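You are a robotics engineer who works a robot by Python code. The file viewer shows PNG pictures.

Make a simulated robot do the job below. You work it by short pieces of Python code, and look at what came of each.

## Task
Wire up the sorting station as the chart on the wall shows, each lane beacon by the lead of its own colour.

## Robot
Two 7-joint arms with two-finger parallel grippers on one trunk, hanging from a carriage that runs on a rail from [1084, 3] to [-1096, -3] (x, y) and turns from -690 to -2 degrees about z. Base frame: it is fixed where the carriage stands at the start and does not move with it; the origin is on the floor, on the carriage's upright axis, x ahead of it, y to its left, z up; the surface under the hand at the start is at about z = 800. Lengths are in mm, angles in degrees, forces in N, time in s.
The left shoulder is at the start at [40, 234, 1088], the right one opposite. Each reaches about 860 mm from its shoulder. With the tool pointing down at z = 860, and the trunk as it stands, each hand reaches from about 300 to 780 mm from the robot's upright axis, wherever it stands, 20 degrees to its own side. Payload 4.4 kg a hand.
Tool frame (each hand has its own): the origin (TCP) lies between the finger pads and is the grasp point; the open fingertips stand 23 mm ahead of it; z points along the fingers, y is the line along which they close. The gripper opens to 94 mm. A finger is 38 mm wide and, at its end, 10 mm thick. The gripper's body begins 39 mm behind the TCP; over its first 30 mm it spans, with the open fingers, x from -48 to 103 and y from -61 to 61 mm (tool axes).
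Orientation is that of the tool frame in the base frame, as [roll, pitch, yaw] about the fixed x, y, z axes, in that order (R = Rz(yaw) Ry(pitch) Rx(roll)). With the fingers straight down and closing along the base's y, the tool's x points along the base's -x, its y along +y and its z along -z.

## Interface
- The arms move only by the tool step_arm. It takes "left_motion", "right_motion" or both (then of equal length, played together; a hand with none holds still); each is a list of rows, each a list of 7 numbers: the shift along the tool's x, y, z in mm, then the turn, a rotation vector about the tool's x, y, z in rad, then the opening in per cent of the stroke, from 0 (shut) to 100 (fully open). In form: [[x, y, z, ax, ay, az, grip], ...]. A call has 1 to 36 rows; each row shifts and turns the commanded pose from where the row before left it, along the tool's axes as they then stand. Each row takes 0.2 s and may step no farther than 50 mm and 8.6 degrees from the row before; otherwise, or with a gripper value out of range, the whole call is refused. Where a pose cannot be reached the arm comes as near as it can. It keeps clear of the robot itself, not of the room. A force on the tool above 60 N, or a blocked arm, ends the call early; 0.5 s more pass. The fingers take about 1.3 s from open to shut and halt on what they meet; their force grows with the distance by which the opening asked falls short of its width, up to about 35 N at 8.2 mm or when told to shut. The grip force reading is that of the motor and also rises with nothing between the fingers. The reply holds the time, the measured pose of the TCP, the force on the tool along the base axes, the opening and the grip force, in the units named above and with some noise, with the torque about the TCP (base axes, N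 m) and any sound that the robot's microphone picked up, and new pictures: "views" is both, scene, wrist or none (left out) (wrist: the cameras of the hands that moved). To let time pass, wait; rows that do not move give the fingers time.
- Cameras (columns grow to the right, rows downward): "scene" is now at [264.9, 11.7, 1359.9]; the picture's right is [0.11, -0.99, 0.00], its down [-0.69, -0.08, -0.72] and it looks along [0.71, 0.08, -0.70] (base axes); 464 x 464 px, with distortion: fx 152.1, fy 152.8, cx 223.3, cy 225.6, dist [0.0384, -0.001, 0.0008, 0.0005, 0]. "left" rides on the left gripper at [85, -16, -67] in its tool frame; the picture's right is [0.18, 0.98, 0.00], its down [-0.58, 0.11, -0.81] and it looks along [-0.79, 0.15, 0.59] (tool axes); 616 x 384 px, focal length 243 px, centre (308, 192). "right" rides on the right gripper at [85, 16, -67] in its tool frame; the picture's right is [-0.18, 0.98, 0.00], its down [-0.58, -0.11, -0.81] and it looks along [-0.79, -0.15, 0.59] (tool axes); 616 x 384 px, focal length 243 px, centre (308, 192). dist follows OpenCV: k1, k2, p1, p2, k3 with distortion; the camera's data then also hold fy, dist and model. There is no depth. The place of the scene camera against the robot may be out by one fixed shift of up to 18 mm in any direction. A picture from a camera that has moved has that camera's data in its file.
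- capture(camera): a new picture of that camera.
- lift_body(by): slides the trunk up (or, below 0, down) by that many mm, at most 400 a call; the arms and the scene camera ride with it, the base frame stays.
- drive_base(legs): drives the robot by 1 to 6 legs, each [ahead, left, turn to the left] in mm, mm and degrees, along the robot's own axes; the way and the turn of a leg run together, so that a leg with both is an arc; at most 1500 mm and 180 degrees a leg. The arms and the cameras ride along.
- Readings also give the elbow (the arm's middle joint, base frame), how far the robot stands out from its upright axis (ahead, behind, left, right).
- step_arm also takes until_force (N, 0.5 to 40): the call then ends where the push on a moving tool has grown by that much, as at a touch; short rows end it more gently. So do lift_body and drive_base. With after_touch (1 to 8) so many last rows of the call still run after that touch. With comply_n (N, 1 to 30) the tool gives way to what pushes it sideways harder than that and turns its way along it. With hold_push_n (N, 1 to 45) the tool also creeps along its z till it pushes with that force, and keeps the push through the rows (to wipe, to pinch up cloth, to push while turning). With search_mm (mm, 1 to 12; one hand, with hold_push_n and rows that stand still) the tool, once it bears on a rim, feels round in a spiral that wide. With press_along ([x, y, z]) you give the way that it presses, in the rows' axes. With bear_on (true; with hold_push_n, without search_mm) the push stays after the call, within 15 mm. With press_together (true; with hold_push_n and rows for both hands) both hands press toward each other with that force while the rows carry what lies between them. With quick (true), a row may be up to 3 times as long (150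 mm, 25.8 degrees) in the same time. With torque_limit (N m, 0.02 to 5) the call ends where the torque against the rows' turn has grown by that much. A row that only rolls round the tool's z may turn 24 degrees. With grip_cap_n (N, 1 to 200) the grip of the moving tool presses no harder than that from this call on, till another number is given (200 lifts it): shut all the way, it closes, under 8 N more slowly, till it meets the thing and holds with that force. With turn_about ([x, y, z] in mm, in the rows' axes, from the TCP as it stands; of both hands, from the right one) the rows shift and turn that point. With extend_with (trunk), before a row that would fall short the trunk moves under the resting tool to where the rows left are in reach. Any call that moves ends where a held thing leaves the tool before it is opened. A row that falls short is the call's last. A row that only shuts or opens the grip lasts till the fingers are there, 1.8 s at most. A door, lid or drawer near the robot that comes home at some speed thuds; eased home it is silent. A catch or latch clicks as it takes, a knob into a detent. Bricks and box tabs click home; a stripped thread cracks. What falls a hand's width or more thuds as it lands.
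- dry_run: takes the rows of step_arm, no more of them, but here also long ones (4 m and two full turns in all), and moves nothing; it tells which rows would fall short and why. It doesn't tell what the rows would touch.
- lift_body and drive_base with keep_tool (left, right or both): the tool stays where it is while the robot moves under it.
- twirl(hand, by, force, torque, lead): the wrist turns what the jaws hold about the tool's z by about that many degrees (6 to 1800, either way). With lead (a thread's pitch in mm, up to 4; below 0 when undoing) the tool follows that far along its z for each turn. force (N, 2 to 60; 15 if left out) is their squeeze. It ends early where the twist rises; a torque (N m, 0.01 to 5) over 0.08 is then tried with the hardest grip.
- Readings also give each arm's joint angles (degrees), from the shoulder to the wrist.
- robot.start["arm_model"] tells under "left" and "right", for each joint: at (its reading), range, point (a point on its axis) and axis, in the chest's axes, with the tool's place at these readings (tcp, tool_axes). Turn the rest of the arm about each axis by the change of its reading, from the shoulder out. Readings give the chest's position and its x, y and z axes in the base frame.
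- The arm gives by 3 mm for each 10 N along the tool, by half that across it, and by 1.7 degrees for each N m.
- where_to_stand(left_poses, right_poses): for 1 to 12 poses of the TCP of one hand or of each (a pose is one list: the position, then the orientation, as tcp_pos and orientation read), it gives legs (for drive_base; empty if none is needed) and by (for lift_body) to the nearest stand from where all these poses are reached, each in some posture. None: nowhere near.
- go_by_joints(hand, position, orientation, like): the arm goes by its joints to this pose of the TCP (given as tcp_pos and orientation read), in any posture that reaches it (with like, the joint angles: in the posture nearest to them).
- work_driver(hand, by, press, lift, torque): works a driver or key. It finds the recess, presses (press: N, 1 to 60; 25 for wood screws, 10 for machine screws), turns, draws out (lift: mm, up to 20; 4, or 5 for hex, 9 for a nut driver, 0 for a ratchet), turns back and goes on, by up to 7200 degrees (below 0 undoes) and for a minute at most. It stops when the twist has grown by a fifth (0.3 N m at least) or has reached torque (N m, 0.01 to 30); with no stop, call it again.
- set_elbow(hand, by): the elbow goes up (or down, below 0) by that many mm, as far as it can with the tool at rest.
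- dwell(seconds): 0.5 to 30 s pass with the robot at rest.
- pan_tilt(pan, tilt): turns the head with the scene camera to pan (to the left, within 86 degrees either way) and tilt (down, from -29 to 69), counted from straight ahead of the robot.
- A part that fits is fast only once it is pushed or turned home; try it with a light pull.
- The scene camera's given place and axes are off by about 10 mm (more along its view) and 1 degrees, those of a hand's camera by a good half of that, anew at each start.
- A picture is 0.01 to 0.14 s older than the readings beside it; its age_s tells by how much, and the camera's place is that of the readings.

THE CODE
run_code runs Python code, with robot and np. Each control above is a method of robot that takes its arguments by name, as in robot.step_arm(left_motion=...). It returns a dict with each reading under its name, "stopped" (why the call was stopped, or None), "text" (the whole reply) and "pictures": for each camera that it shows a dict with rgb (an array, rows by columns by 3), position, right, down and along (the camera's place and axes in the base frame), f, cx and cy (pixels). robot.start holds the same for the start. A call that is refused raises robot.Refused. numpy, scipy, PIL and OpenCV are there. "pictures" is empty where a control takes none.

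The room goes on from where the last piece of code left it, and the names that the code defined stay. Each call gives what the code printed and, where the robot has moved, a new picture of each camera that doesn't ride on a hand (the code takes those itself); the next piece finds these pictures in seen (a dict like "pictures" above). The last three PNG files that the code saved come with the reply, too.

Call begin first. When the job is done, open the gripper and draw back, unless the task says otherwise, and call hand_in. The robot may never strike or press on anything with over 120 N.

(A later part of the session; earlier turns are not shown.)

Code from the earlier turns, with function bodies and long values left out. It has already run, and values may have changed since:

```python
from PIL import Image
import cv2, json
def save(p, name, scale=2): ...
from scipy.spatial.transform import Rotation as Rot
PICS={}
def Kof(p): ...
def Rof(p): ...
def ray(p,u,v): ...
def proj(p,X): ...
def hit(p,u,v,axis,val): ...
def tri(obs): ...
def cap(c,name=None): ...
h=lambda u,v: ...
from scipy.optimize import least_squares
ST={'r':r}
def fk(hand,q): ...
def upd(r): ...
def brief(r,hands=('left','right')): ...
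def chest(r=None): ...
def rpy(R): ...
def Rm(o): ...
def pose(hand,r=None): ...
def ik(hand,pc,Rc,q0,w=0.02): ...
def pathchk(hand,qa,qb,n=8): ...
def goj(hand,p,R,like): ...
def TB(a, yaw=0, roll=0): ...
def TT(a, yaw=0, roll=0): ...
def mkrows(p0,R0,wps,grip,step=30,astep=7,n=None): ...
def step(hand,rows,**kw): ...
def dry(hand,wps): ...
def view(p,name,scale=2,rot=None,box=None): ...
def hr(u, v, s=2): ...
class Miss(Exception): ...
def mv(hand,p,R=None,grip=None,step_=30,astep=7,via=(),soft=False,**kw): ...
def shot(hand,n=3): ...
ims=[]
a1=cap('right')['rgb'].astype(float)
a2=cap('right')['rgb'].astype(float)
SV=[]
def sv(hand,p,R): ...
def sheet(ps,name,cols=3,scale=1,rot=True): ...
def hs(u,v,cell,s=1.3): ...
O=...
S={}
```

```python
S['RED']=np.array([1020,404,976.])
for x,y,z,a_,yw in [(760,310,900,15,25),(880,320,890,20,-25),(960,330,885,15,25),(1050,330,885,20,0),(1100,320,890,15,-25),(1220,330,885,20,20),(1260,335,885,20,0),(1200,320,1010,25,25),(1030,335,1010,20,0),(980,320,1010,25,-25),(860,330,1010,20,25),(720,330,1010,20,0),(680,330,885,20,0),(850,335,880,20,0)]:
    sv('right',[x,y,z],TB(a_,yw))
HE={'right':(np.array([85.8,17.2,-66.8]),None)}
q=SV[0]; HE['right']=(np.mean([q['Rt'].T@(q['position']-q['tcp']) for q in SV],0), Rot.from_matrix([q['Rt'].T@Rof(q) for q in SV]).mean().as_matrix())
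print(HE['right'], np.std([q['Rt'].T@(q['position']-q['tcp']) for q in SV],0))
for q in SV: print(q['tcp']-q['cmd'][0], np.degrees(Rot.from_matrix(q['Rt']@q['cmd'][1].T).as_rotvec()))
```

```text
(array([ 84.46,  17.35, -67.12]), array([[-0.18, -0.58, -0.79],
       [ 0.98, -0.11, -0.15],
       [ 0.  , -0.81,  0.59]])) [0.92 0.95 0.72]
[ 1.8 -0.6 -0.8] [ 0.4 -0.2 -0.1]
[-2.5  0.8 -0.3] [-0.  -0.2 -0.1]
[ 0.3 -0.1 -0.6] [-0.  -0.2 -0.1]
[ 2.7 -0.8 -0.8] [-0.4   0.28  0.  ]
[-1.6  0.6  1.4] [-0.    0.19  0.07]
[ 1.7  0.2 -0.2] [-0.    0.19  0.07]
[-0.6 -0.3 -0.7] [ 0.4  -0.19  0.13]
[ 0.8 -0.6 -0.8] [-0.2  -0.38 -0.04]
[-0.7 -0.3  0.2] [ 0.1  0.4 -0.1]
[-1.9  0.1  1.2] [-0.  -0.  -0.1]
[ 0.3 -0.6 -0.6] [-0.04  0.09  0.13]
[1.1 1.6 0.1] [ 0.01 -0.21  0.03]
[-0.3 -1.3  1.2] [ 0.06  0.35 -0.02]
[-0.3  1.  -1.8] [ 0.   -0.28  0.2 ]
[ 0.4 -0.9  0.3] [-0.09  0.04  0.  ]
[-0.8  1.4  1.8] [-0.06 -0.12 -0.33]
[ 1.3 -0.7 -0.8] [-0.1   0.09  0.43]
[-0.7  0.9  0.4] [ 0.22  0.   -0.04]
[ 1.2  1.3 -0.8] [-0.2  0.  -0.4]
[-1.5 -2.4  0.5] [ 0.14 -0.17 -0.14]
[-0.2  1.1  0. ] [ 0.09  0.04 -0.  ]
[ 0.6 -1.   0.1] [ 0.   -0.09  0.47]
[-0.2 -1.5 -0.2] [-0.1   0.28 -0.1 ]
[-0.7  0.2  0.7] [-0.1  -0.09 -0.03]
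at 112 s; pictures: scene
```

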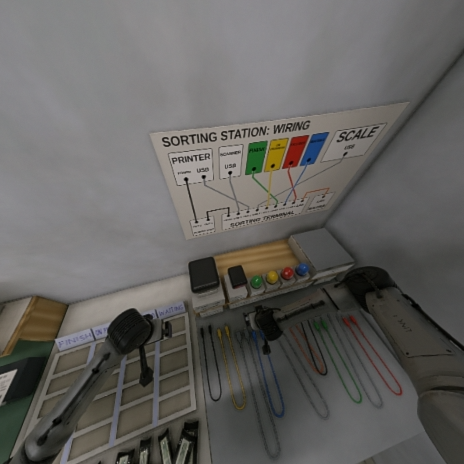

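```python
from scipy import ndimage as ndi
def rect(p,origin,ex,ey,w,hh,res,gray=False):
    # image of plane: origin = centre, ex right, ey up
    xs=(np.arange(int(w/res))-(int(w/res)-1)/2)*res; ys=((int(hh/res)-1)/2-np.arange(int(hh/res)))*res
    X=np.array(origin,float)+xs[None,:,None]*np.array(ex,float)+ys[:,None,None]*np.array(ey,float)
    uv=proj(p,X.reshape(-1,3)).reshape(len(ys),len(xs),2).astype(np.float32)
    behind=((X-p['position'])@np.array(p['along']))<5
    uv[behind]=-100
    im=cv2.remap(p['rgb'].astype(np.float32),uv[...,0],uv[...,1],cv2.INTER_CUBIC,borderValue=0)
    return (im.mean(2) if gray else im),X
TYPE={k:('usb' if k in('USB1','USB2','USB3','PUSB','SCAN','SCAL') else 'lan' if k in('LAN','ROUT') else 'dc' if k in('OUT1','OUT2','TPOW','PPOW') else 'jack') for k in S}
SZ={'usb':(13,5),'lan':(12,9),'dc':(6,6),'jack':(4,4)}
def detect(p,k,X0=None,marg=5):
    X0=S[k] if X0 is None else X0
    u,v=proj(p,X0)[0]
    if not(8<u<608 and 8<v<376) or (X0-p['position'])@p['along']<30: return None
    w,hh=SZ[TYPE[k]]
    g,X=rect(p,X0,[1,0,0],[0,0,1],w+2*marg+2,hh+2*marg,0.2,True)
    border=np.r_[g[0],g[-1],g[:,0],g[:,-1]]; bg=np.median(border)
    if bg<35 or np.percentile(border,3)<0.72*bg: return None
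    mn=g.min()
    if mn>0.72*bg: return None
    m=g<(bg+mn)/2; lab,n=ndi.label(m); i=lab[np.unravel_index(g.argmin(),g.shape)]; m=lab==i
    area=m.sum()*.04; exp=w*hh*(0.785 if w==hh else 1)
    if not(0.5*exp<area<2.0*exp) or m[0].any() or m[-1].any() or m[:,0].any() or m[:,-1].any(): return None
    md=ndi.binary_dilation(m,iterations=4); wt=np.clip((bg-g)/(bg-mn)-0.2,0,0.5)*md
    c=(X*wt[...,None]).sum((0,1))/wt.sum()
    return proj(p,c)[0],c,(np.ptp(X[m][:,0]),np.ptp(X[m][:,2]))
def corr(p,d):
    q=dict(p); R=Rof(p); q['position']=np.array(p['position'])+R@d[:3]; R2=R@Rot.from_rotvec(d[3:6]).as_matrix()
    q['right'],q['down'],q['along']=R2.T
    if len(d)>6: q['f']=p['f']*(1+d[6])
    return q
keys=list(S)
def bundle(views,d0,nf=6):
    obs=[]
    for i,p in enumerate(views):
        pc=corr(p,d0)
        for j,k in enumerate(keys):
            dd=detect(pc,k)
            if dd is not None: obs.append((i,j,dd[0],dd[2]))
    def f(x):
        d=x[:nf]; P=x[nf:].reshape(-1,3); cs=[corr(p,d) for p in views]
        return np.concatenate([proj(cs[i],P[j])[0]-uv for i,j,uv,_ in obs])
    s=least_squares(f,np.r_[np.r_[d0,0][:nf],np.array([S[k] for k in keys]).ravel()],loss='soft_l1',x_scale=np.r_[[1,1,1,.005,.005,.005,.005][:nf],np.ones(60)])
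    return s,obs
d=np.zeros(6)
for it in range(2):
    s,obs=bundle(SV,d); d=s.x[:6]
    for j,k in enumerate(keys): S[k]=s.x[6:].reshape(-1,3)[j]
    print(len(obs),'rms',np.sqrt(np.mean(s.fun**2)),d[:3],np.degrees(d[3:]))
for j,k in enumerate(keys): print(k,S[k],sum(o[1]==j for o in obs),np.median([o[3] for o in obs if o[1]==j],0))
res=s.fun.reshape(-1,2)
for i in range(len(SV)):
    rr=res[[n for n,o in enumerate(obs) if o[0]==i]]; print(i,len(rr),rr.mean(0),rr.std(0))
```

```text
158 rms 0.6741128822679899 [ 3.17 -0.3  -2.19] [-0.18  0.67  0.29]
182 rms 0.6809338303910034 [ 3.06 -0.42 -2.44] [-0.2   0.77  0.29]
OUT2 [623.81 401.99 842.47] 6 [6.  5.6]
OUT1 [677.75 402.28 842.21] 10 [6.  5.6]
TPOW [774.33 402.97 842.06] 8 [5.9 5.6]
USB1 [822.03 402.55 842.44] 9 [13.2  5.4]
USB2 [869.91 402.59 842.56] 15 [13.   5.2]
USB3 [918.09 403.03 842.42] 14 [12.7  5.2]
L1 [966.51 403.35 842.24] 15 [4.2 4. ]
L2 [1013.98  403.22  842.6 ] 16 [4.2 4.1]
L3 [1062.25  403.72  842.16] 12 [4.1 4. ]
L4 [1110.25  403.94  842.28] 15 [4.2 4. ]
LAN [1158.43  404.64  841.94] 10 [12.6  8.6]
ROUT [1277.89  404.88  842.03] 9 [12.6  8.6]
PPOW [620.41 401.05 977.18] 3 [6.4 6.2]
PUSB [680.83 401.83 977.82] 3 [13.   5.6]
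SCAN [775.69 402.28 977.68] 7 [13.   5.4]
GRN [866.11 402.2  977.56] 8 [4.3 4.1]
YEL [940.   402.36 977.98] 7 [4.2 4.2]
RED [1014.16  402.92  977.67] 4 [4.2 4.1]
BLU [1087.7   403.22  977.34] 7 [4.2 4.2]
SCAL [1245.43  402.96  977.67] 4 [13.3  5.8]
0 8 [-1.03 -0.39] [0.45 0.28]
1 8 [-0.24  0.42] [0.2  0.18]
2 4 [-2.1   1.46] [0.36 0.52]
3 5 [-0.19 -0.18] [0.55 0.12]
4 8 [ 0.96 -0.34] [0.27 0.21]
5 11 [-0.2  -0.32] [0.26 0.16]
6 13 [-0.31  1.22] [0.26 0.24]
7 12 [0.23 0.33] [0.16 0.23]
8 6 [-0.05  0.4 ] [0.23 0.18]
9 7 [-0.17 -0.49] [0.11 0.11]
10 5 [-0.69 -0.63] [0.17 0.2 ]
11 5 [ 1.7  -0.58] [0.28 0.18]
12 9 [0.23 0.53] [0.43 0.34]
13 8 [-0.22 -0.29] [0.74 0.23]
14 3 [-0.07  0.07] [0.19 0.15]
15 5 [ 0.39 -0.87] [0.33 0.23]
16 2 [-1.34 -0.08] [0.73 0.03]
17 13 [0.69 0.04] [0.33 0.12]
18 10 [-0.21 -0.4 ] [0.33 0.29]
19 8 [0.47 0.32] [0.14 0.31]
20 10 [0.3  0.74] [0.35 0.41]
21 11 [-0.09 -1.06] [0.3 0.2]
22 5 [0.01 0.32] [0.16 0.08]
23 6 [ 0.1  -0.04] [0.51 0.18]
at 112 s; pictures: none, as the robot has not moved
```

```python
CN={}
def nominal(hand):
    sg=1 if hand=='right' else -1
    vs=[q for q in SV if q['hand']==hand]
    return np.mean([q['Rt'].T@(q['position']-q['tcp']) for q in vs],0), Rot.from_matrix([q['Rt'].T@Rof(q) for q in vs]).mean().as_matrix()
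CN['right']=nominal('right')
def fuse(q):
    t,R=CN[q['hand']]
    Rc=Rot.from_matrix([q['Rt']@R,Rof(q)]).mean().as_matrix()
    pc=0.5*(q['tcp']+q['Rt']@t+q['position'])
    o=dict(q); o['position']=pc; o['right'],o['down'],o['along']=Rc.T; return o
print('rot noise',np.degrees(np.std([Rot.from_matrix(q['Rt']@CN['right'][1]@Rof(q).T).as_rotvec() for q in SV],0)))
def bundle2(views,obs,d0,sp=0.5,sr=np.radians(0.1),spx=0.15,usef=False):
    n=len(views); vs=[fuse(q) for q in views]
    I=np.array([o[0] for o in obs]);J=np.array([o[1] for o in obs]);UV=np.array([o[2] for o in obs])
    P0=np.array([v['position'] for v in vs]);R0=np.array([Rof(v) for v in vs])
    def f(x):
        d=x[:7];P=x[7:67].reshape(-1,3);E=x[67:].reshape(n,6)
        R=Rot.from_rotvec(E[:,3:]*sr).as_matrix()@R0
        C=P0+E[:,:3]*sp+R@d[:3]; R=R@Rot.from_rotvec(d[3:6]).as_matrix()
        c=np.einsum('nij,ni->nj',R[I],P[J]-C[I]); F=242.6*(1+d[6])
        uv=F*c[:,:2]/c[:,2:]+[308,192]
        e=((uv-UV)/spx).ravel(); e=np.sign(e)*np.sqrt(2*4*(np.sqrt(1+e*e/4)-1))
        return np.r_[e,E.ravel(),d[6]/(0.02 if usef else 1e-6)]
    s=least_squares(f,np.r_[d0[:6],0,np.array([S[k] for k in keys]).ravel(),np.zeros(6*n)],x_scale='jac')
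    cov=np.linalg.inv(s.jac.T@s.jac)
    return s,np.sqrt(np.diag(cov))
for usef in (True,False):
    s2,sd=bundle2(SV,obs,d,usef=usef)
    print('px rms',np.sqrt(np.mean(s2.fun[:2*len(obs)]**2))*.15,'E rms',s2.x[67:].reshape(-1,6).std(0))
    print(s2.x[:3],np.degrees(s2.x[3:6]),s2.x[6]*100,'sd',sd[:3],np.degrees(sd[3:6]),sd[6]*100)
P=s2.x[7:67].reshape(-1,3)
for j,k in enumerate(keys): print(k,P[j],sd[7:67].reshape(-1,3)[j])
```

```text
rot noise [0.08 0.08 0.05]
px rms 0.04497423604085453 E rms [0.55 0.54 0.49 0.33 0.39 0.34]
[ 2.2  -0.31 -1.99] [0.03 0.71 0.27] -0.09401887893317545 sd [0.48 0.74 0.58] [0.07 0.04 0.04] 0.1298789205163213
px rms 0.04532492474398211 E rms [0.55 0.55 0.49 0.34 0.4  0.32]
[ 2.26 -0.27 -2.22] [0.04 0.7  0.27] -5.489946947997135e-08 sd [0.47 0.74 0.48] [0.07 0.04 0.04] 9.99999705359893e-05
OUT2 [625.02 401.31 841.83] [0.53 0.53 0.85]
OUT1 [679.02 401.6  841.7 ] [0.51 0.5  0.83]
TPOW [775.13 401.79 841.8 ] [0.48 0.48 0.82]
USB1 [823.17 401.97 841.75] [0.48 0.46 0.81]
USB2 [871.14 402.07 841.84] [0.48 0.45 0.81]
USB3 [919.17 402.18 841.86] [0.47 0.45 0.81]
L1 [967.15 402.31 841.85] [0.47 0.44 0.81]
L2 [1015.15  402.47  841.86] [0.47 0.45 0.81]
L3 [1063.13  402.7   841.87] [0.47 0.45 0.81]
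L4 [1111.1   402.84  841.89] [0.48 0.46 0.81]
LAN [1159.07  403.04  841.77] [0.48 0.47 0.82]
ROUT [1278.16  403.57  841.62] [0.51 0.54 0.84]
PPOW [621.82 401.44 976.93] [0.53 0.55 0.84]
PUSB [681.9  401.57 976.99] [0.51 0.5  0.82]
SCAN [777.   401.82 977.  ] [0.49 0.46 0.81]
GRN [867.07 402.08 977.03] [0.47 0.43 0.81]
YEL [941.08 402.31 976.94] [0.48 0.43 0.81]
RED [1015.05  402.48  976.96] [0.49 0.44 0.81]
BLU [1088.95  402.76  976.96] [0.48 0.44 0.81]
SCAL [1247.04  403.43  976.87] [0.52 0.52 0.83]
at 112 s; pictures: none, as the robot has not moved
```

```python
for j,k in enumerate(keys): S[k]=P[j].copy()
D={'right':s2.x[:6].copy()}
def cam(q): 
    o=corr(fuse(q),D[q['hand']]); return o
def look(hand,n=4,dw=True):
    if dw: upd(robot.dwell(seconds=0.5))
    q=shot(hand,n); q['tcp'],q['Rt']=pose(hand); return cam(q)
def enh(im,g=0.7,gain=None):
    im=np.asarray(im,float); gain=gain or 235/max(np.percentile(im,99.5),30)
    return np.clip(255*(np.clip(im*gain,0,255)/255)**g,0,255).astype(np.uint8)
from PIL import ImageDraw
def topview(p,x0,x1,y0,y1,z,res=0.3,grid=20,name=None,marks=()):
    im,X=rect(p,[(x0+x1)/2,(y0+y1)/2,z],[1,0,0],[0,1,0],x1-x0,y1-y0,res)
    return gridim(enh(im),x0,x1,y0,y1,res,grid,name,marks)
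def gridim(im,x0,x1,y0,y1,res,grid,name=None,marks=()):
    I=Image.fromarray(im).convert('RGB'); dr=ImageDraw.Draw(I,'RGBA')
    for x in np.arange(np.ceil(x0/grid)*grid,x1,grid):
        dr.line([((x-x0)/res,0),((x-x0)/res,I.height)],fill=(0,255,255,50)); dr.text(((x-x0)/res+2,2),str(int(x)),fill=(255,255,0,255))
    for y in np.arange(np.ceil(y0/grid)*grid,y1,grid):
        dr.line([(0,(y1-y)/res),(I.width,(y1-y)/res)],fill=(0,255,255,50)); dr.text((2,(y1-y)/res+1),str(int(y)),fill=(255,255,0,255))
    for m in marks:
        u,v=(m[0]-x0)/res,(y1-m[1])/res; dr.line([(u-5,v),(u+5,v)],fill=(255,0,255,255)); dr.line([(u,v-5),(u,v+5)],fill=(255,0,255,255))
    if name: I.save(name)
    return I
TV=[]
for x in (680,800,920,1040,1160,1250):
    mv('right',[x,310,900],TB(-10)); TV.append(look('right'))
    print(ST['r']['right_joint angles'],ST['r']['right_elbow'])
sheet(TV,'a.png',2,1.3)
p=cam(SV[23]); im,X=rect(p,[870,402,830],[1,0,0],[0,0,1],240,120,0.2); gridim(enh(im),750,990,770,890,0.2,10,'b.png')
```

```text
[54.6, 18.0, -111.0, 96.3, 60.3, -66.1, 89.7] [975.2, 333.2, 1205.4]
[57.0, 33.7, -114.7, 104.3, 58.5, -61.3, 83.8] [1070.0, 312.4, 1237.2]
[59.5, 49.2, -118.7, 106.2, 58.9, -53.3, 71.6] [1152.7, 267.3, 1281.9]
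[61.6, 61.1, -121.3, 100.8, 66.7, -46.7, 52.3] [1200.7, 218.9, 1316.5]
[61.8, 68.9, -121.4, 88.9, 81.6, -41.9, 25.8] [1225.8, 181.1, 1340.3]
[57.5, 70.7, -117.1, 74.6, 96.5, -41.6, 3.1] [1231.3, 166.1, 1336.9]
at 124 s; pictures: scene, a.png, b.png
```

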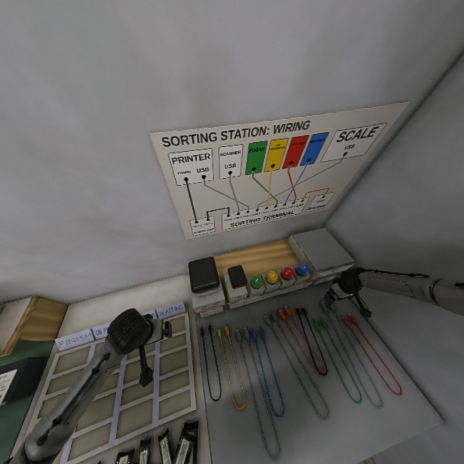

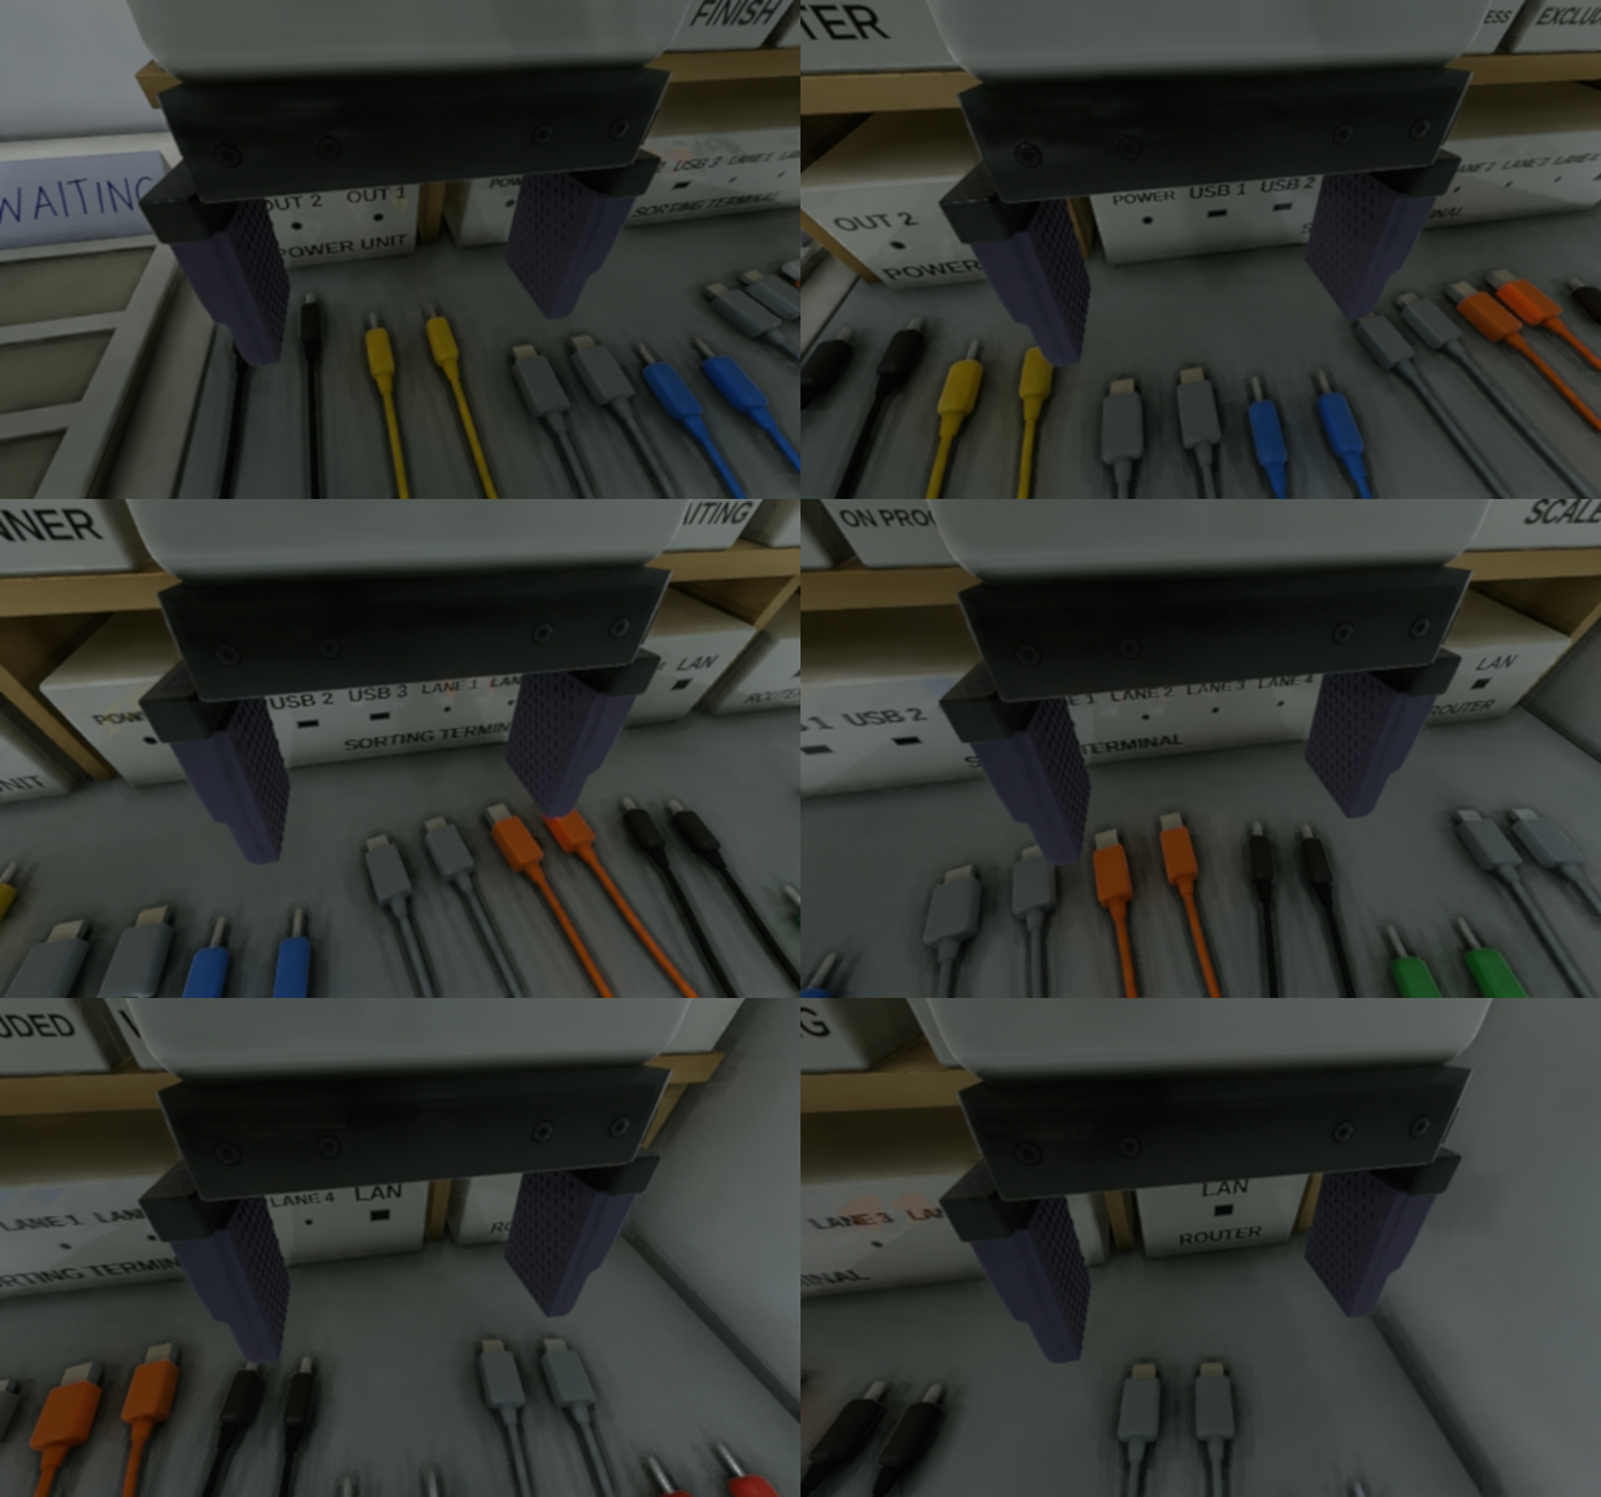

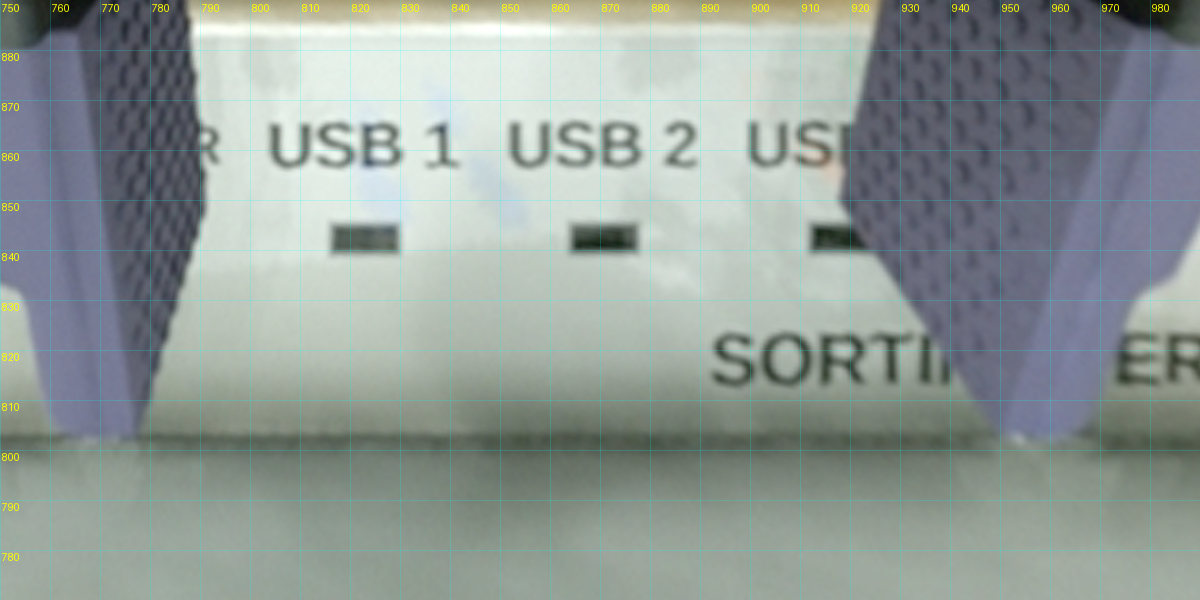

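```python
ims=[topview(TV[i],x-75,x+85,240,380,810,0.3,10) for i,x in enumerate((680,800,920,1040,1160,1250))]
W,H=ims[0].size; I=Image.new('RGB',(W*3,H*2))
for i,m in enumerate(ims): I.paste(m,((i%3)*W,(i//3)*H))
I.save('a.png')
```

```text
at 124 s; pictures: a.png
```

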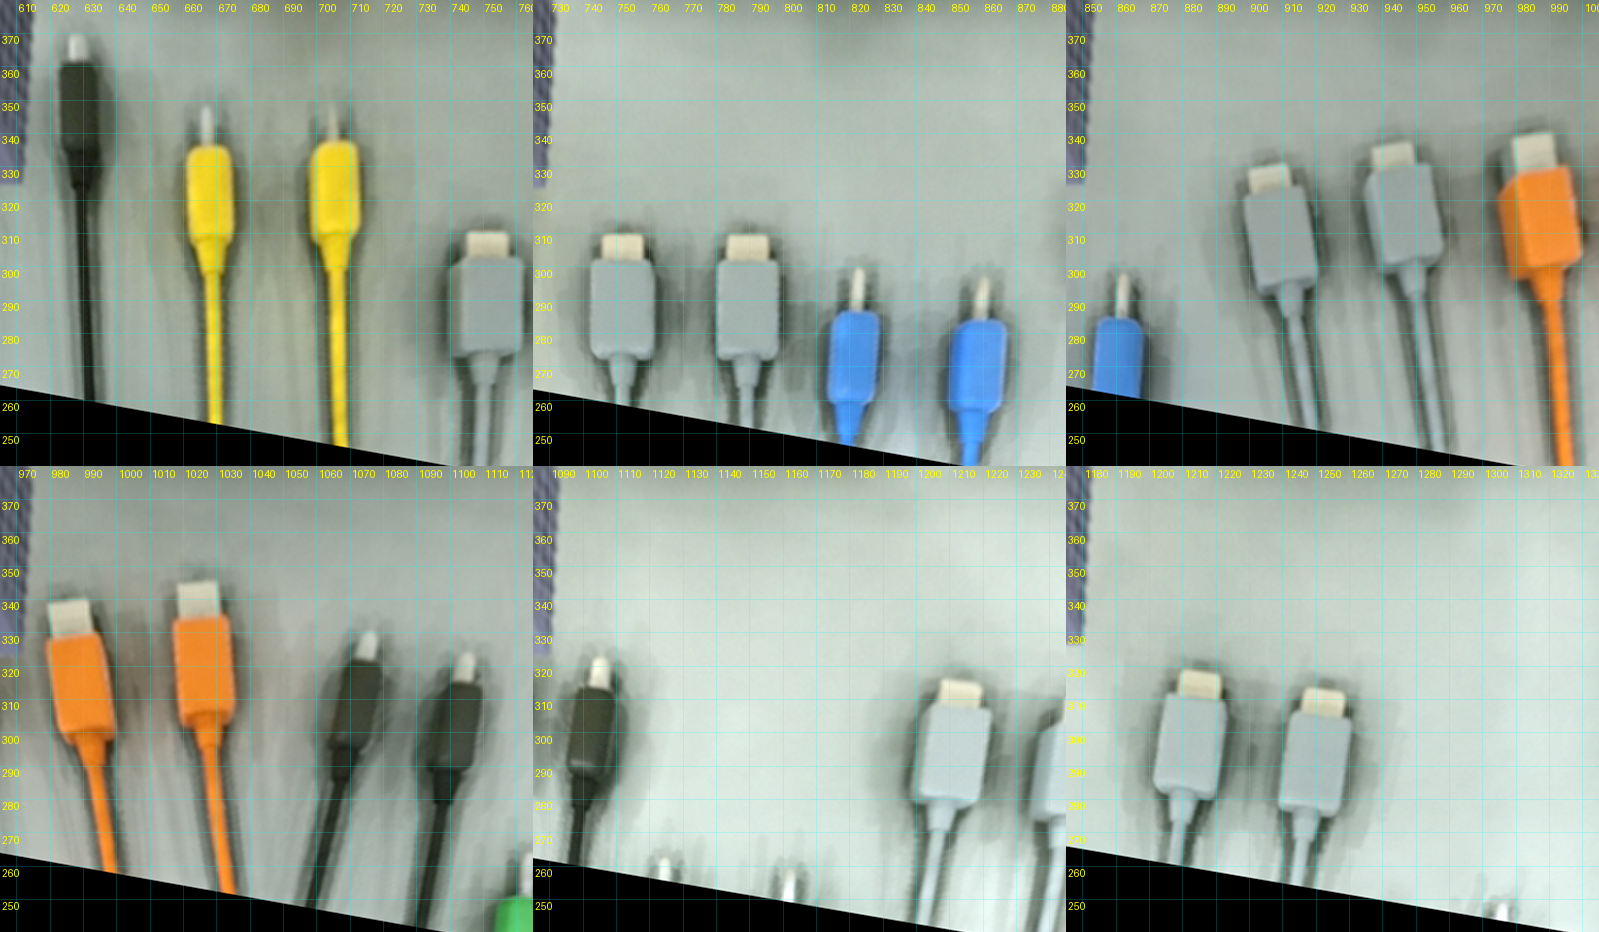

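```python
mv('right',[1200,270,960],TB(0)); mv('right',[850,250,980],TB(0),grip=15)
print(dry('left',[([640,250,1040],TB(35,-90))]))
mv('left',[640,250,1040],TB(35,-90)); brief(ST['r'])
upd(robot.dwell(seconds=0.5)); q=shot('left',4); PICS['side']=q; view(q,'a.png',2,180)
tR,RR=pose('right')
im,X=rect(q,tR+RR@np.array([20,0,-70]),-RR[:,0],-RR[:,2],260,260,0.25); gridim(enh(im),-150,110,-60,200,0.25,10,'b.png')
```

```text
every row is in reach
t 130.7 stopped None base [650.8, 4.3, 90.3] chest [653.7, 2.1, 1427.7] out [329.0, 94.0, 493.0, 577.0]
  left [640.0, 247.4, 1040.8] [179.8, 35.1, 179.8] F [-0.5, -0.3, -0.1] w 94.0 gf 0.0 q [20.3, 33.7, -69.3, 130.6, 39.1, -69.0, -13.1] elb [234.1, 161.7, 1124.1]
  right [850.1, 250.5, 980.8] [179.7, -0.1, -90.2] F [0.3, 0.5, -0.5] w 13.5 gf 0.0 q [56.1, 49.5, -113.7, 130.2, 38.5, -71.1, 95.4] elb [1152.6, 258.6, 1269.8]
at 131 s; pictures: scene, a.png, b.png
```

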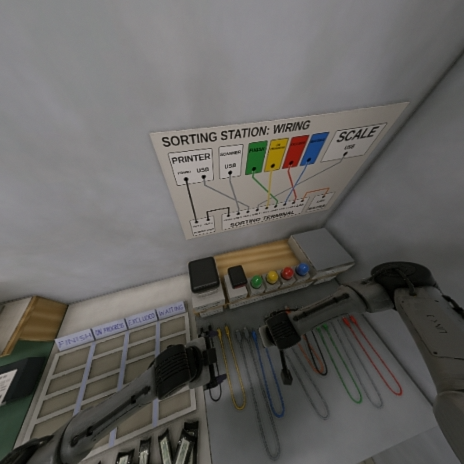

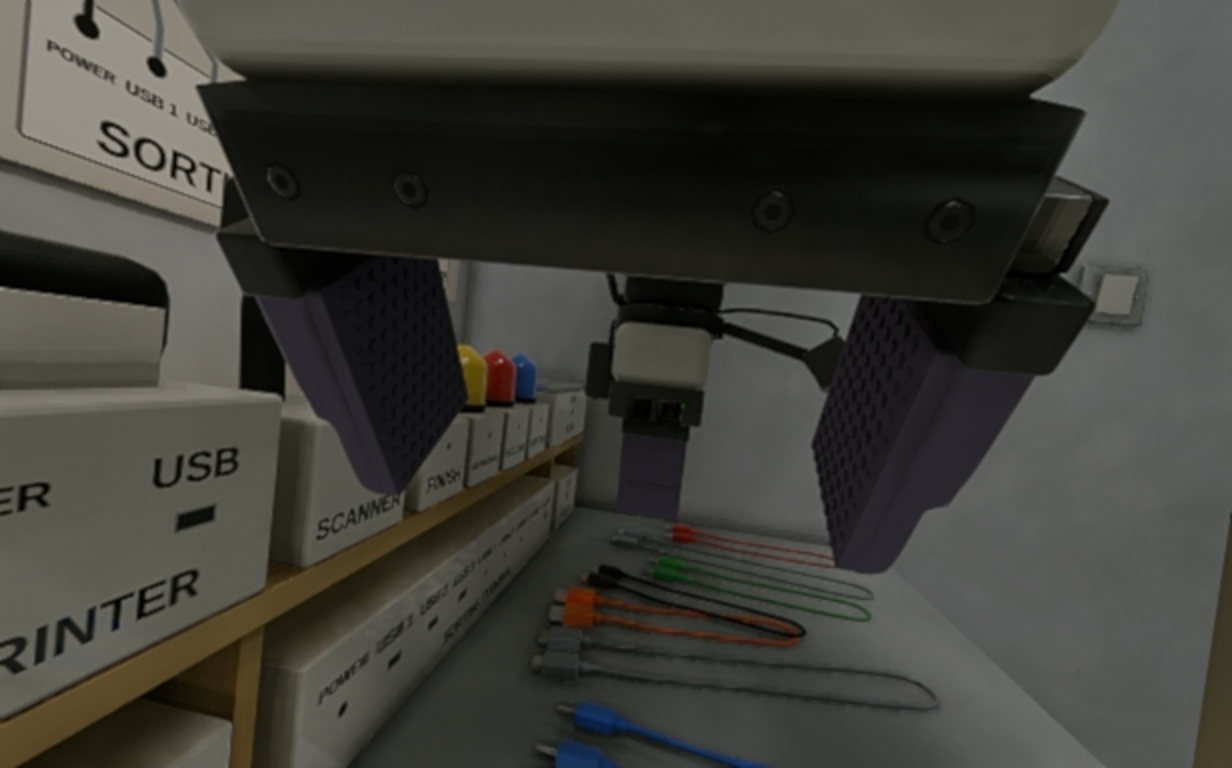

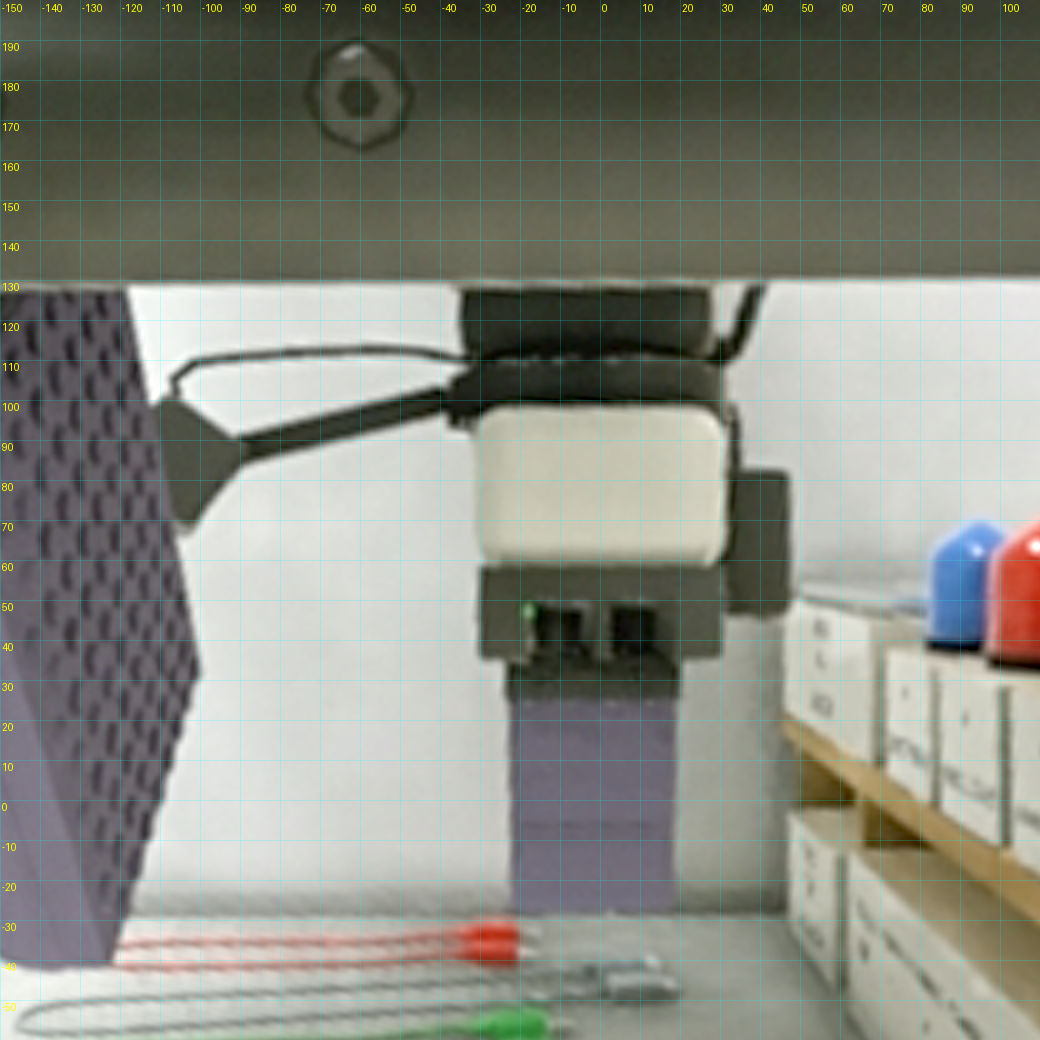

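```python
mv('left',[450,280,1060],TB(10,0))
def ikb(hand,p,R,q0,c=None,w=0.02):
    c0,Rc=chest(); c=c0 if c is None else np.array(c,float)
    return ik(hand,Rc.T@(np.array(p,float)-c),Rc.T@R,q0,w)
np.set_printoptions(precision=0)
for cz in (1427,1330):
 for seed in ([10,40,-40,100,-90,40,-70],[10,40,-40,100,90,-40,120],[10,40,-40,100,90,-40,-120]):
  print('cz',cz,seed)
  for x,y,z in ((620,370,865),(620,320,828),(800,260,828),(950,370,865),(950,370,1000),(1150,210,828),(1278,370,865),(1320,200,828)):
    q,e=ikb('right',[x,y,z],TT(60),seed,c=[653,2,cz]); c0,Rc=chest()
    print('  ',x,y,z,q,round(e,1),'elbow',np.array([653,2,cz])+Rc@fk('right',q)[2][3])
np.set_printoptions(precision=2)
```

```text
cz 1427 [10, 40, -40, 100, -90, 40, -70]
   620 370 865 [ -15.  -14.  -28.   79.  -80.  -31. -107.] 0.0 elbow [ 785.  -23. 1071.]
   620 320 828 [-18. -13. -28.  74. -95. -31. -90.] 0.0 elbow [ 790.  -45. 1075.]
   800 260 828 [-31.   6. -21.  92. -87. -21. -88.] 0.0 elbow [ 914. -126. 1092.]
   950 370 865 [-14.  36. -33.  95. -53. -30. -88.] 0.0 elbow [1096.   -7. 1118.]
   950 370 1000 [ -9.  55. -42. 122. -33. -50. -94.] 0.0 elbow [1183.   30. 1195.]
   1150 210 828 [ -30.   54.  -36.   79. -104.  -37.  -17.] 0.0 elbow [1181.  -49. 1212.]
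   1278 370 865 [-11.  33.  19.  56. -64.  31. -95.] 0.0 elbow [1099.   17. 1118.]
   1320 200 828 [ -11.   58.  -62.   43. -119.  -53.   23.] 0.1 elbow [1190.   19. 1206.]
cz 1427 [10, 40, -40, 100, 90, -40, 120]
   620 370 865 [-14. -13. -29.  79. 101.  32.  74.] 0.0 elbow [ 791.  -21. 1069.]
   620 320 828 [-19. -13. -28.  74.  84.  30.  90.] 0.0 elbow [ 788.  -46. 1076.]
   800 260 828 [-31.   6. -21.  92.  93.  22.  93.] 0.0 elbow [ 917. -125. 1092.]
   950 370 865 [-13.  38. -36.  95. 126.  32.  94.] 0.0 elbow [1102.   -0. 1122.]
   950 370 1000 [ -7.  56. -45. 122. 146.  51.  88.] 0.0 elbow [1187.   38. 1200.]
   1150 210 828 [-30.  54. -35.  79.  75.  37. 163.] 0.0 elbow [1180.  -51. 1211.]
   1278 370 865 [-10.  32.  19.  56. 115. -32.  86.] 0.0 elbow [1097.   17. 1116.]
   1320 200 828 [-12.  65. -66.  62.  90.  47. 171.] 48.5 elbow [1215.   21. 1245.]
cz 1427 [10, 40, -40, 100, 90, -40, -120]
   620 370 865 [ 17.   9. -84.  79. -44. -72. -80.] 0.0 elbow [ 914.  159. 1070.]
   620 320 828 [ 16.   8. -92.  74. -46. -74. -72.] 0.0 elbow [ 905.  145. 1066.]
   800 260 828 [ -0.  32. -77.  92. -61. -64. -70.] 0.0 elbow [1060.   48. 1094.]
   950 370 865 [ -23.   10.   -1.   95.    2.  -12. -171.] 0.0 elbow [ 955.  -71. 1075.]
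   950 370 1000 [ -27.   22.   -5.  122.   -6.  -35. -152.] 0.0 elbow [1028.  -87. 1104.]
   1150 210 828 [ -39.   37.   -4.   79.   29.   21. -171.] 0.0 elbow [1113. -118. 1174.]
   1278 370 865 [  -2.   59.  -46.   56.   50.   27. -159.] 0.0 elbow [1196.   60. 1213.]
   1320 200 828 [ -15.   56.  -50.   42.   51.   50. -155.] 0.0 elbow [1186.    6. 1202.]
cz 1330 [10, 40, -40, 100, -90, 40, -70]
   620 370 865 [ -14.   -7.  -39.   99.  -59.  -48. -125.] 0.0 elbow [825. -25. 966.]
   620 320 828 [ -23.  -10.  -35.   96.  -72.  -38. -118.] 0.0 elbow [806. -79. 984.]
   800 260 828 [ -31.   20.  -34.  114.  -61.  -41. -107.] 0.0 elbow [1000. -119. 1010.]
   950 370 865 [-11.  50. -41. 115. -38. -45. -93.] 0.0 elbow [1163.   18. 1076.]
   950 370 1000 [ -20.  -10.   20.  137. -160.   59.  -24.] 0.0 elbow [833. -55. 971.]
   1150 210 828 [ -54.   53.   -4.  101. -101.  -23.  -28.] 0.0 elbow [1186. -121. 1172.]
   1278 370 865 [-25.  42.  18.  80. -75.  22. -65.] 0.0 elbow [1146.  -42. 1071.]
   1320 200 828 [ -27.   77.  -52.   72. -104.  -51.   10.] 0.0 elbow [1246.   12. 1224.]
cz 1330 [10, 40, -40, 100, 90, -40, 120]
   620 370 865 [-13.  -5. -41.  99. 121.  50.  57.] 0.0 elbow [833. -18. 963.]
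   620 320 828 [-22.  -9. -36.  96. 109.  40.  63.] 0.0 elbow [813. -74. 981.]
   800 260 828 [-30.  22. -36. 114. 119.  42.  75.] 0.0 elbow [1008. -111. 1010.]
   950 370 865 [ -9.  52. -43. 115. 142.  46.  89.] 0.0 elbow [1168.   26. 1081.]
   950 370 1000 [  0.  67. -48. 137. 158.  61.  85.] 0.0 elbow [1222.   67. 1162.]
   1150 210 828 [-54.  52.  -3. 100.  78.  22. 152.] 0.0 elbow [1183. -124. 1170.]
   1278 370 865 [-24.  41.  19.  80. 103. -23. 115.] 0.0 elbow [1143.  -42. 1068.]
   1320 200 828 [-34.  78. -44.  80.  90.  48. 171.] 32.4 elbow [1249.    8. 1235.]
cz 1330 [10, 40, -40, 100, 90, -40, -120]
   620 370 865 [ 14.  12. -75.  99. -43. -78. -98.] 0.0 elbow [934. 141. 970.]
   620 320 828 [ 11.  12. -81.  96. -48. -79. -91.] 0.0 elbow [936. 117. 965.]
   800 260 828 [-14.  35. -59. 114. -58. -62. -91.] 0.0 elbow [1079.  -17. 1012.]
   950 370 865 [ -27.   18.   -3.  115.   -5.  -28. -158.] 0.0 elbow [1000.  -89.  997.]
   950 370 1000 [ -25.   36.   -7.  137.   -5.  -52. -141.] 0.0 elbow [1102.  -57. 1038.]
   1150 210 828 [-14.  77. -70. 101. -78. -55. -28.] 0.0 elbow [1246.   29. 1219.]
   1278 370 865 [ -25.   68.  -17.   80.   57.   15. -167.] 0.0 elbow [1230.    8. 1181.]
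   1320 200 828 [ -36.   75.  -39.   72.   71.   48. -169.] 0.0 elbow [1244.   -3. 1221.]
at 135 s; pictures: scene
```

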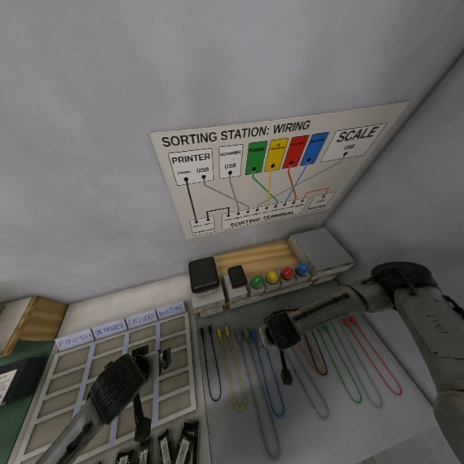

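```python
mv('right',[1020,200,1000],TB(0),grip=100)
q7=ST['r']['right_joint angles'][6]
mv('right',[1020,200,1000],TB(0,-30)); print(q7,ST['r']['right_joint angles'])
sg=-1 if ST['r']['right_joint angles'][6]<q7 else 1
mv('right',[1020,200,1000],TT(0),via=[([1020,200,1000],TB(0,sg*90))]); brief(ST['r'],['right'])
mv('right',[1100,280,960],TT(60)); brief(ST['r'],['right'])
n0=len(SV)
for x,y,z,a_,yw in [(620,300,1020,20,0),(760,320,1010,20,-25),(800,320,930,0,0),(780,320,890,20,-30),(740,320,890,15,25),(680,325,890,20,0),(700,300,1000,35,20),(720,280,950,10,-55)]:
    sv('left',[x,y,z],TB(a_,yw)); print(ST['r']['left_joint angles'],ST['r']['left_elbow'])
```

```text
72.5 [52.9, 81.5, -114.9, 133.7, 35.0, -55.2, 102.8]
t 144.3 stopped None base [650.8, 4.3, 90.3] chest [653.1, 1.5, 1427.8] out [321.0, 94.0, 546.0, 674.0]
  right [1018.8, 200.9, 998.2] [179.9, 0.1, 90.2] F [-0.4, 0.0, 0.0] w 93.7 gf 0.0 q [60.2, 80.9, -122.3, 133.3, 35.6, -54.3, -107.0] elb [1254.2, 111.4, 1371.6]
t 146.6 stopped None base [650.8, 4.3, 90.3] chest [653.1, 1.5, 1427.8] out [321.0, 94.0, 546.0, 667.0]
  right [1100.5, 279.9, 961.4] [-179.3, -59.9, 89.5] F [0.4, -0.8, -0.4] w 93.7 gf 0.0 q [37.0, 77.3, -117.1, 110.6, -61.4, -59.3, -37.4] elb [1245.8, 101.5, 1333.2]
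[9.7, 16.8, -60.4, 124.4, -0.7, -104.4, 61.2] [337.9, 118.1, 1068.7]
[19.6, 2.1, -69.5, 105.6, 4.8, -96.4, 46.3] [434.7, 176.3, 1080.4]
[24.4, -7.3, -71.3, 79.1, 20.8, -94.0, 71.2] [496.3, 199.7, 1099.0]
[27.0, 2.2, -85.3, 84.6, 11.2, -73.1, 54.8] [432.5, 213.6, 1093.3]
[16.3, -1.4, -69.6, 83.7, -0.1, -91.7, 93.2] [455.9, 154.3, 1074.2]
[20.0, 12.1, -76.8, 95.2, 2.7, -83.3, 76.2] [372.1, 174.0, 1078.1]
[17.7, 5.3, -78.3, 108.1, -17.4, -109.8, 91.3] [411.2, 162.9, 1070.1]
[32.7, 12.0, -87.5, 104.8, 27.7, -85.5, 34.1] [369.4, 241.2, 1113.2]
at 165 s; pictures: scene
```

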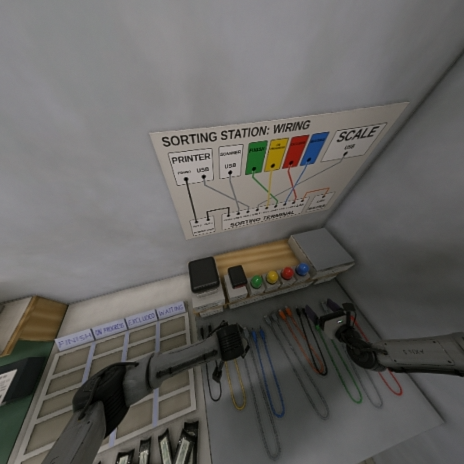

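```python
mv('left',[560,260,1000],TB(10,-20)); mv('left',[400,280,1060],TB(10,0))
for x,y,z,a_,yw in [(1150,350,880,70,0),(1030,350,900,80,15),(950,350,880,75,-15),(900,350,1010,75,0),(820,355,880,70,0),(700,350,1010,75,10),(680,355,885,70,0)]:
    sv('right',[x,y,z],TT(a_,yw)); print(ST['r']['right_joint angles'],ST['r']['right_elbow'])
sheet(SV[-7:-1],'a.png',2,1.3,rot=False)
CN['left']=nominal('left'); print(CN['left'])
def find_obs(views,Ds,search=False):
    obs=[]
    for i,p in enumerate(views):
        pc=corr(fuse(p),Ds[p['hand']])
        for j,k in enumerate(keys):
            dd=detect(pc,k)
            if dd is None and search:
                for dx,dz in ((4,0),(-4,0),(0,4),(0,-4),(4,4),(-4,-4),(4,-4),(-4,4)):
                    dd=detect(pc,k,S[k]+[dx,0,dz])
                    if dd is not None: break
            if dd is not None: obs.append((i,j,dd[0],dd[1]-S[k]))
    return obs
D['left']=np.zeros(6)
ob=find_obs(SV,D,True)
for i in range(n0,len(SV)): print(i,SV[i]['hand'],[(keys[o[1]],round(o[3][0],1),round(o[3][2],1)) for o in ob if o[0]==i])
```

```text
[34.3, 61.9, -116.0, 79.4, -69.4, -63.5, -16.5] [1204.6, 148.9, 1254.0]
[35.7, 56.5, -118.7, 86.3, -80.3, -71.4, -25.4] [1184.4, 165.7, 1239.3]
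[27.7, 43.8, -106.0, 92.6, -48.8, -87.8, -45.5] [1127.0, 171.2, 1166.4]
[36.7, 54.8, -108.6, 120.5, -52.7, -83.2, -62.9] [1177.1, 183.5, 1232.8]
[30.1, 34.3, -107.9, 94.3, -48.7, -80.8, -56.6] [1072.3, 202.6, 1142.3]
[37.2, 28.0, -107.9, 113.4, -46.9, -88.5, -77.8] [1036.9, 244.7, 1147.4]
[28.0, 16.7, -104.4, 86.9, -44.5, -85.6, -65.8] [964.2, 209.1, 1097.5]
(array([ 85.69, -15.13, -66.41]), array([[ 0.18, -0.58, -0.79],
       [ 0.98,  0.11,  0.15],
       [ 0.  , -0.81,  0.59]]))
24 left [('OUT2', np.float64(1.4), np.float64(-2.9)), ('OUT1', np.float64(2.6), np.float64(-3.6)), ('TPOW', np.float64(4.9), np.float64(-4.8)), ('USB1', np.float64(6.4), np.float64(-5.4)), ('PPOW', np.float64(2.4), np.float64(-0.1)), ('SCAN', np.float64(6.0), np.float64(-1.6))]
25 left [('OUT2', np.float64(-1.4), np.float64(-0.6)), ('OUT1', np.float64(-0.8), np.float64(-1.2)), ('TPOW', np.float64(0.6), np.float64(-2.3)), ('USB1', np.float64(1.6), np.float64(-2.9)), ('USB2', np.float64(2.7), np.float64(-3.5)), ('USB3', np.float64(3.8), np.float64(-4.1)), ('L1', np.float64(5.1), np.float64(-4.7)), ('L2', np.float64(6.5), np.float64(-5.3)), ('L3', np.float64(8.1), np.float64(-5.8)), ('PPOW', np.float64(-0.7), np.float64(0.9)), ('SCAN', np.float64(1.7), np.float64(-0.3)), ('GRN', np.float64(3.6), np.float64(-1.2))]
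26 left [('TPOW', np.float64(1.5), np.float64(-0.8)), ('USB1', np.float64(2.4), np.float64(-1.3)), ('L1', np.float64(6.1), np.float64(-3.0)), ('L2', np.float64(7.7), np.float64(-3.5)), ('PPOW', np.float64(0.4), np.float64(2.8))]
27 left [('OUT1', np.float64(-0.9), np.float64(-0.4)), ('TPOW', np.float64(1.1), np.float64(-1.4)), ('USB1', np.float64(2.3), np.float64(-1.8)), ('USB2', np.float64(3.7), np.float64(-2.2))]
28 left [('OUT2', np.float64(1.0), np.float64(0.0)), ('OUT1', np.float64(1.6), np.float64(-0.3)), ('USB1', np.float64(4.2), np.float64(-1.4))]
29 left [('OUT2', np.float64(1.1), np.float64(-1.0)), ('OUT1', np.float64(2.0), np.float64(-1.5)), ('USB1', np.float64(5.2), np.float64(-2.8))]
30 left [('OUT2', np.float64(0.7), np.float64(-2.4)), ('PPOW', np.float64(2.0), np.float64(-0.0)), ('PUSB', np.float64(2.8), np.float64(-0.5)), ('SCAN', np.float64(6.3), np.float64(-1.3))]
31 left [('OUT2', np.float64(-1.1), np.float64(-0.0)), ('OUT1', np.float64(-0.3), np.float64(-0.6)), ('TPOW', np.float64(1.7), np.float64(-1.6)), ('USB1', np.float64(3.1), np.float64(-2.1)), ('USB2', np.float64(4.8), np.float64(-2.6)), ('USB3', np.float64(6.4), np.float64(-3.2)), ('L1', np.float64(8.7), np.float64(-3.9))]
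32 right [('USB3', np.float64(1.0), np.float64(-1.3)), ('L1', np.float64(0.7), np.float64(-1.2)), ('L2', np.float64(0.8), np.float64(-1.2)), ('L4', np.float64(1.2), np.float64(-1.2)), ('LAN', np.float64(1.4), np.float64(-1.1)), ('ROUT', np.float64(2.1), np.float64(-1.2))]
33 right [('TPOW', np.float64(3.6), np.float64(2.0)), ('USB1', np.float64(2.9), np.float64(2.0)), ('USB2', np.float64(2.5), np.float64(1.9)), ('L1', np.float64(1.6), np.float64(1.7)), ('L2', np.float64(1.2), np.float64(1.6)), ('L3', np.float64(1.0), np.float64(1.5)), ('LAN', np.float64(0.7), np.float64(1.3))]
34 right [('TPOW', np.float64(0.9), np.float64(-0.7)), ('USB1', np.float64(0.5), np.float64(-0.6)), ('USB3', np.float64(1.0), np.float64(-0.6)), ('L1', np.float64(0.8), np.float64(-0.6)), ('L2', np.float64(0.8), np.float64(-0.6)), ('L3', np.float64(0.7), np.float64(-0.5)), ('L4', np.float64(0.7), np.float64(-0.5)), ('LAN', np.float64(0.7), np.float64(-0.4))]
35 right [('USB1', np.float64(1.1), np.float64(2.2)), ('USB2', np.float64(1.0), np.float64(2.3)), ('USB3', np.float64(0.9), np.float64(2.6)), ('L1', np.float64(0.3), np.float64(2.8)), ('L4', np.float64(-1.1), np.float64(3.0)), ('LAN', np.float64(-1.4), np.float64(3.2)), ('PUSB', np.float64(4.0), np.float64(-0.4)), ('SCAN', np.float64(0.9), np.float64(0.6)), ('GRN', np.float64(0.8), np.float64(0.6)), ('YEL', np.float64(0.6), np.float64(0.8)), ('RED', np.float64(0.3), np.float64(1.0))]
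36 right [('OUT2', np.float64(-0.5), np.float64(0.4)), ('OUT1', np.float64(-0.4), np.float64(0.6)), ('TPOW', np.float64(0.2), np.float64(0.8)), ('USB1', np.float64(0.3), np.float64(0.9)), ('USB3', np.float64(0.7), np.float64(1.2)), ('L1', np.float64(0.6), np.float64(1.3))]
37 right [('OUT2', np.float64(2.1), np.float64(3.4)), ('OUT1', np.float64(1.7), np.float64(2.8)), ('USB3', np.float64(0.1), np.float64(2.2)), ('PPOW', np.float64(2.2), np.float64(0.9)), ('PUSB', np.float64(1.8), np.float64(0.8))]
38 right [('OUT2', np.float64(0.6), np.float64(0.0)), ('OUT1', np.float64(0.5), np.float64(-0.1)), ('TPOW', np.float64(0.5), np.float64(-0.0)), ('USB1', np.float64(0.5), np.float64(-0.2))]
at 183 s; pictures: scene, a.png
```

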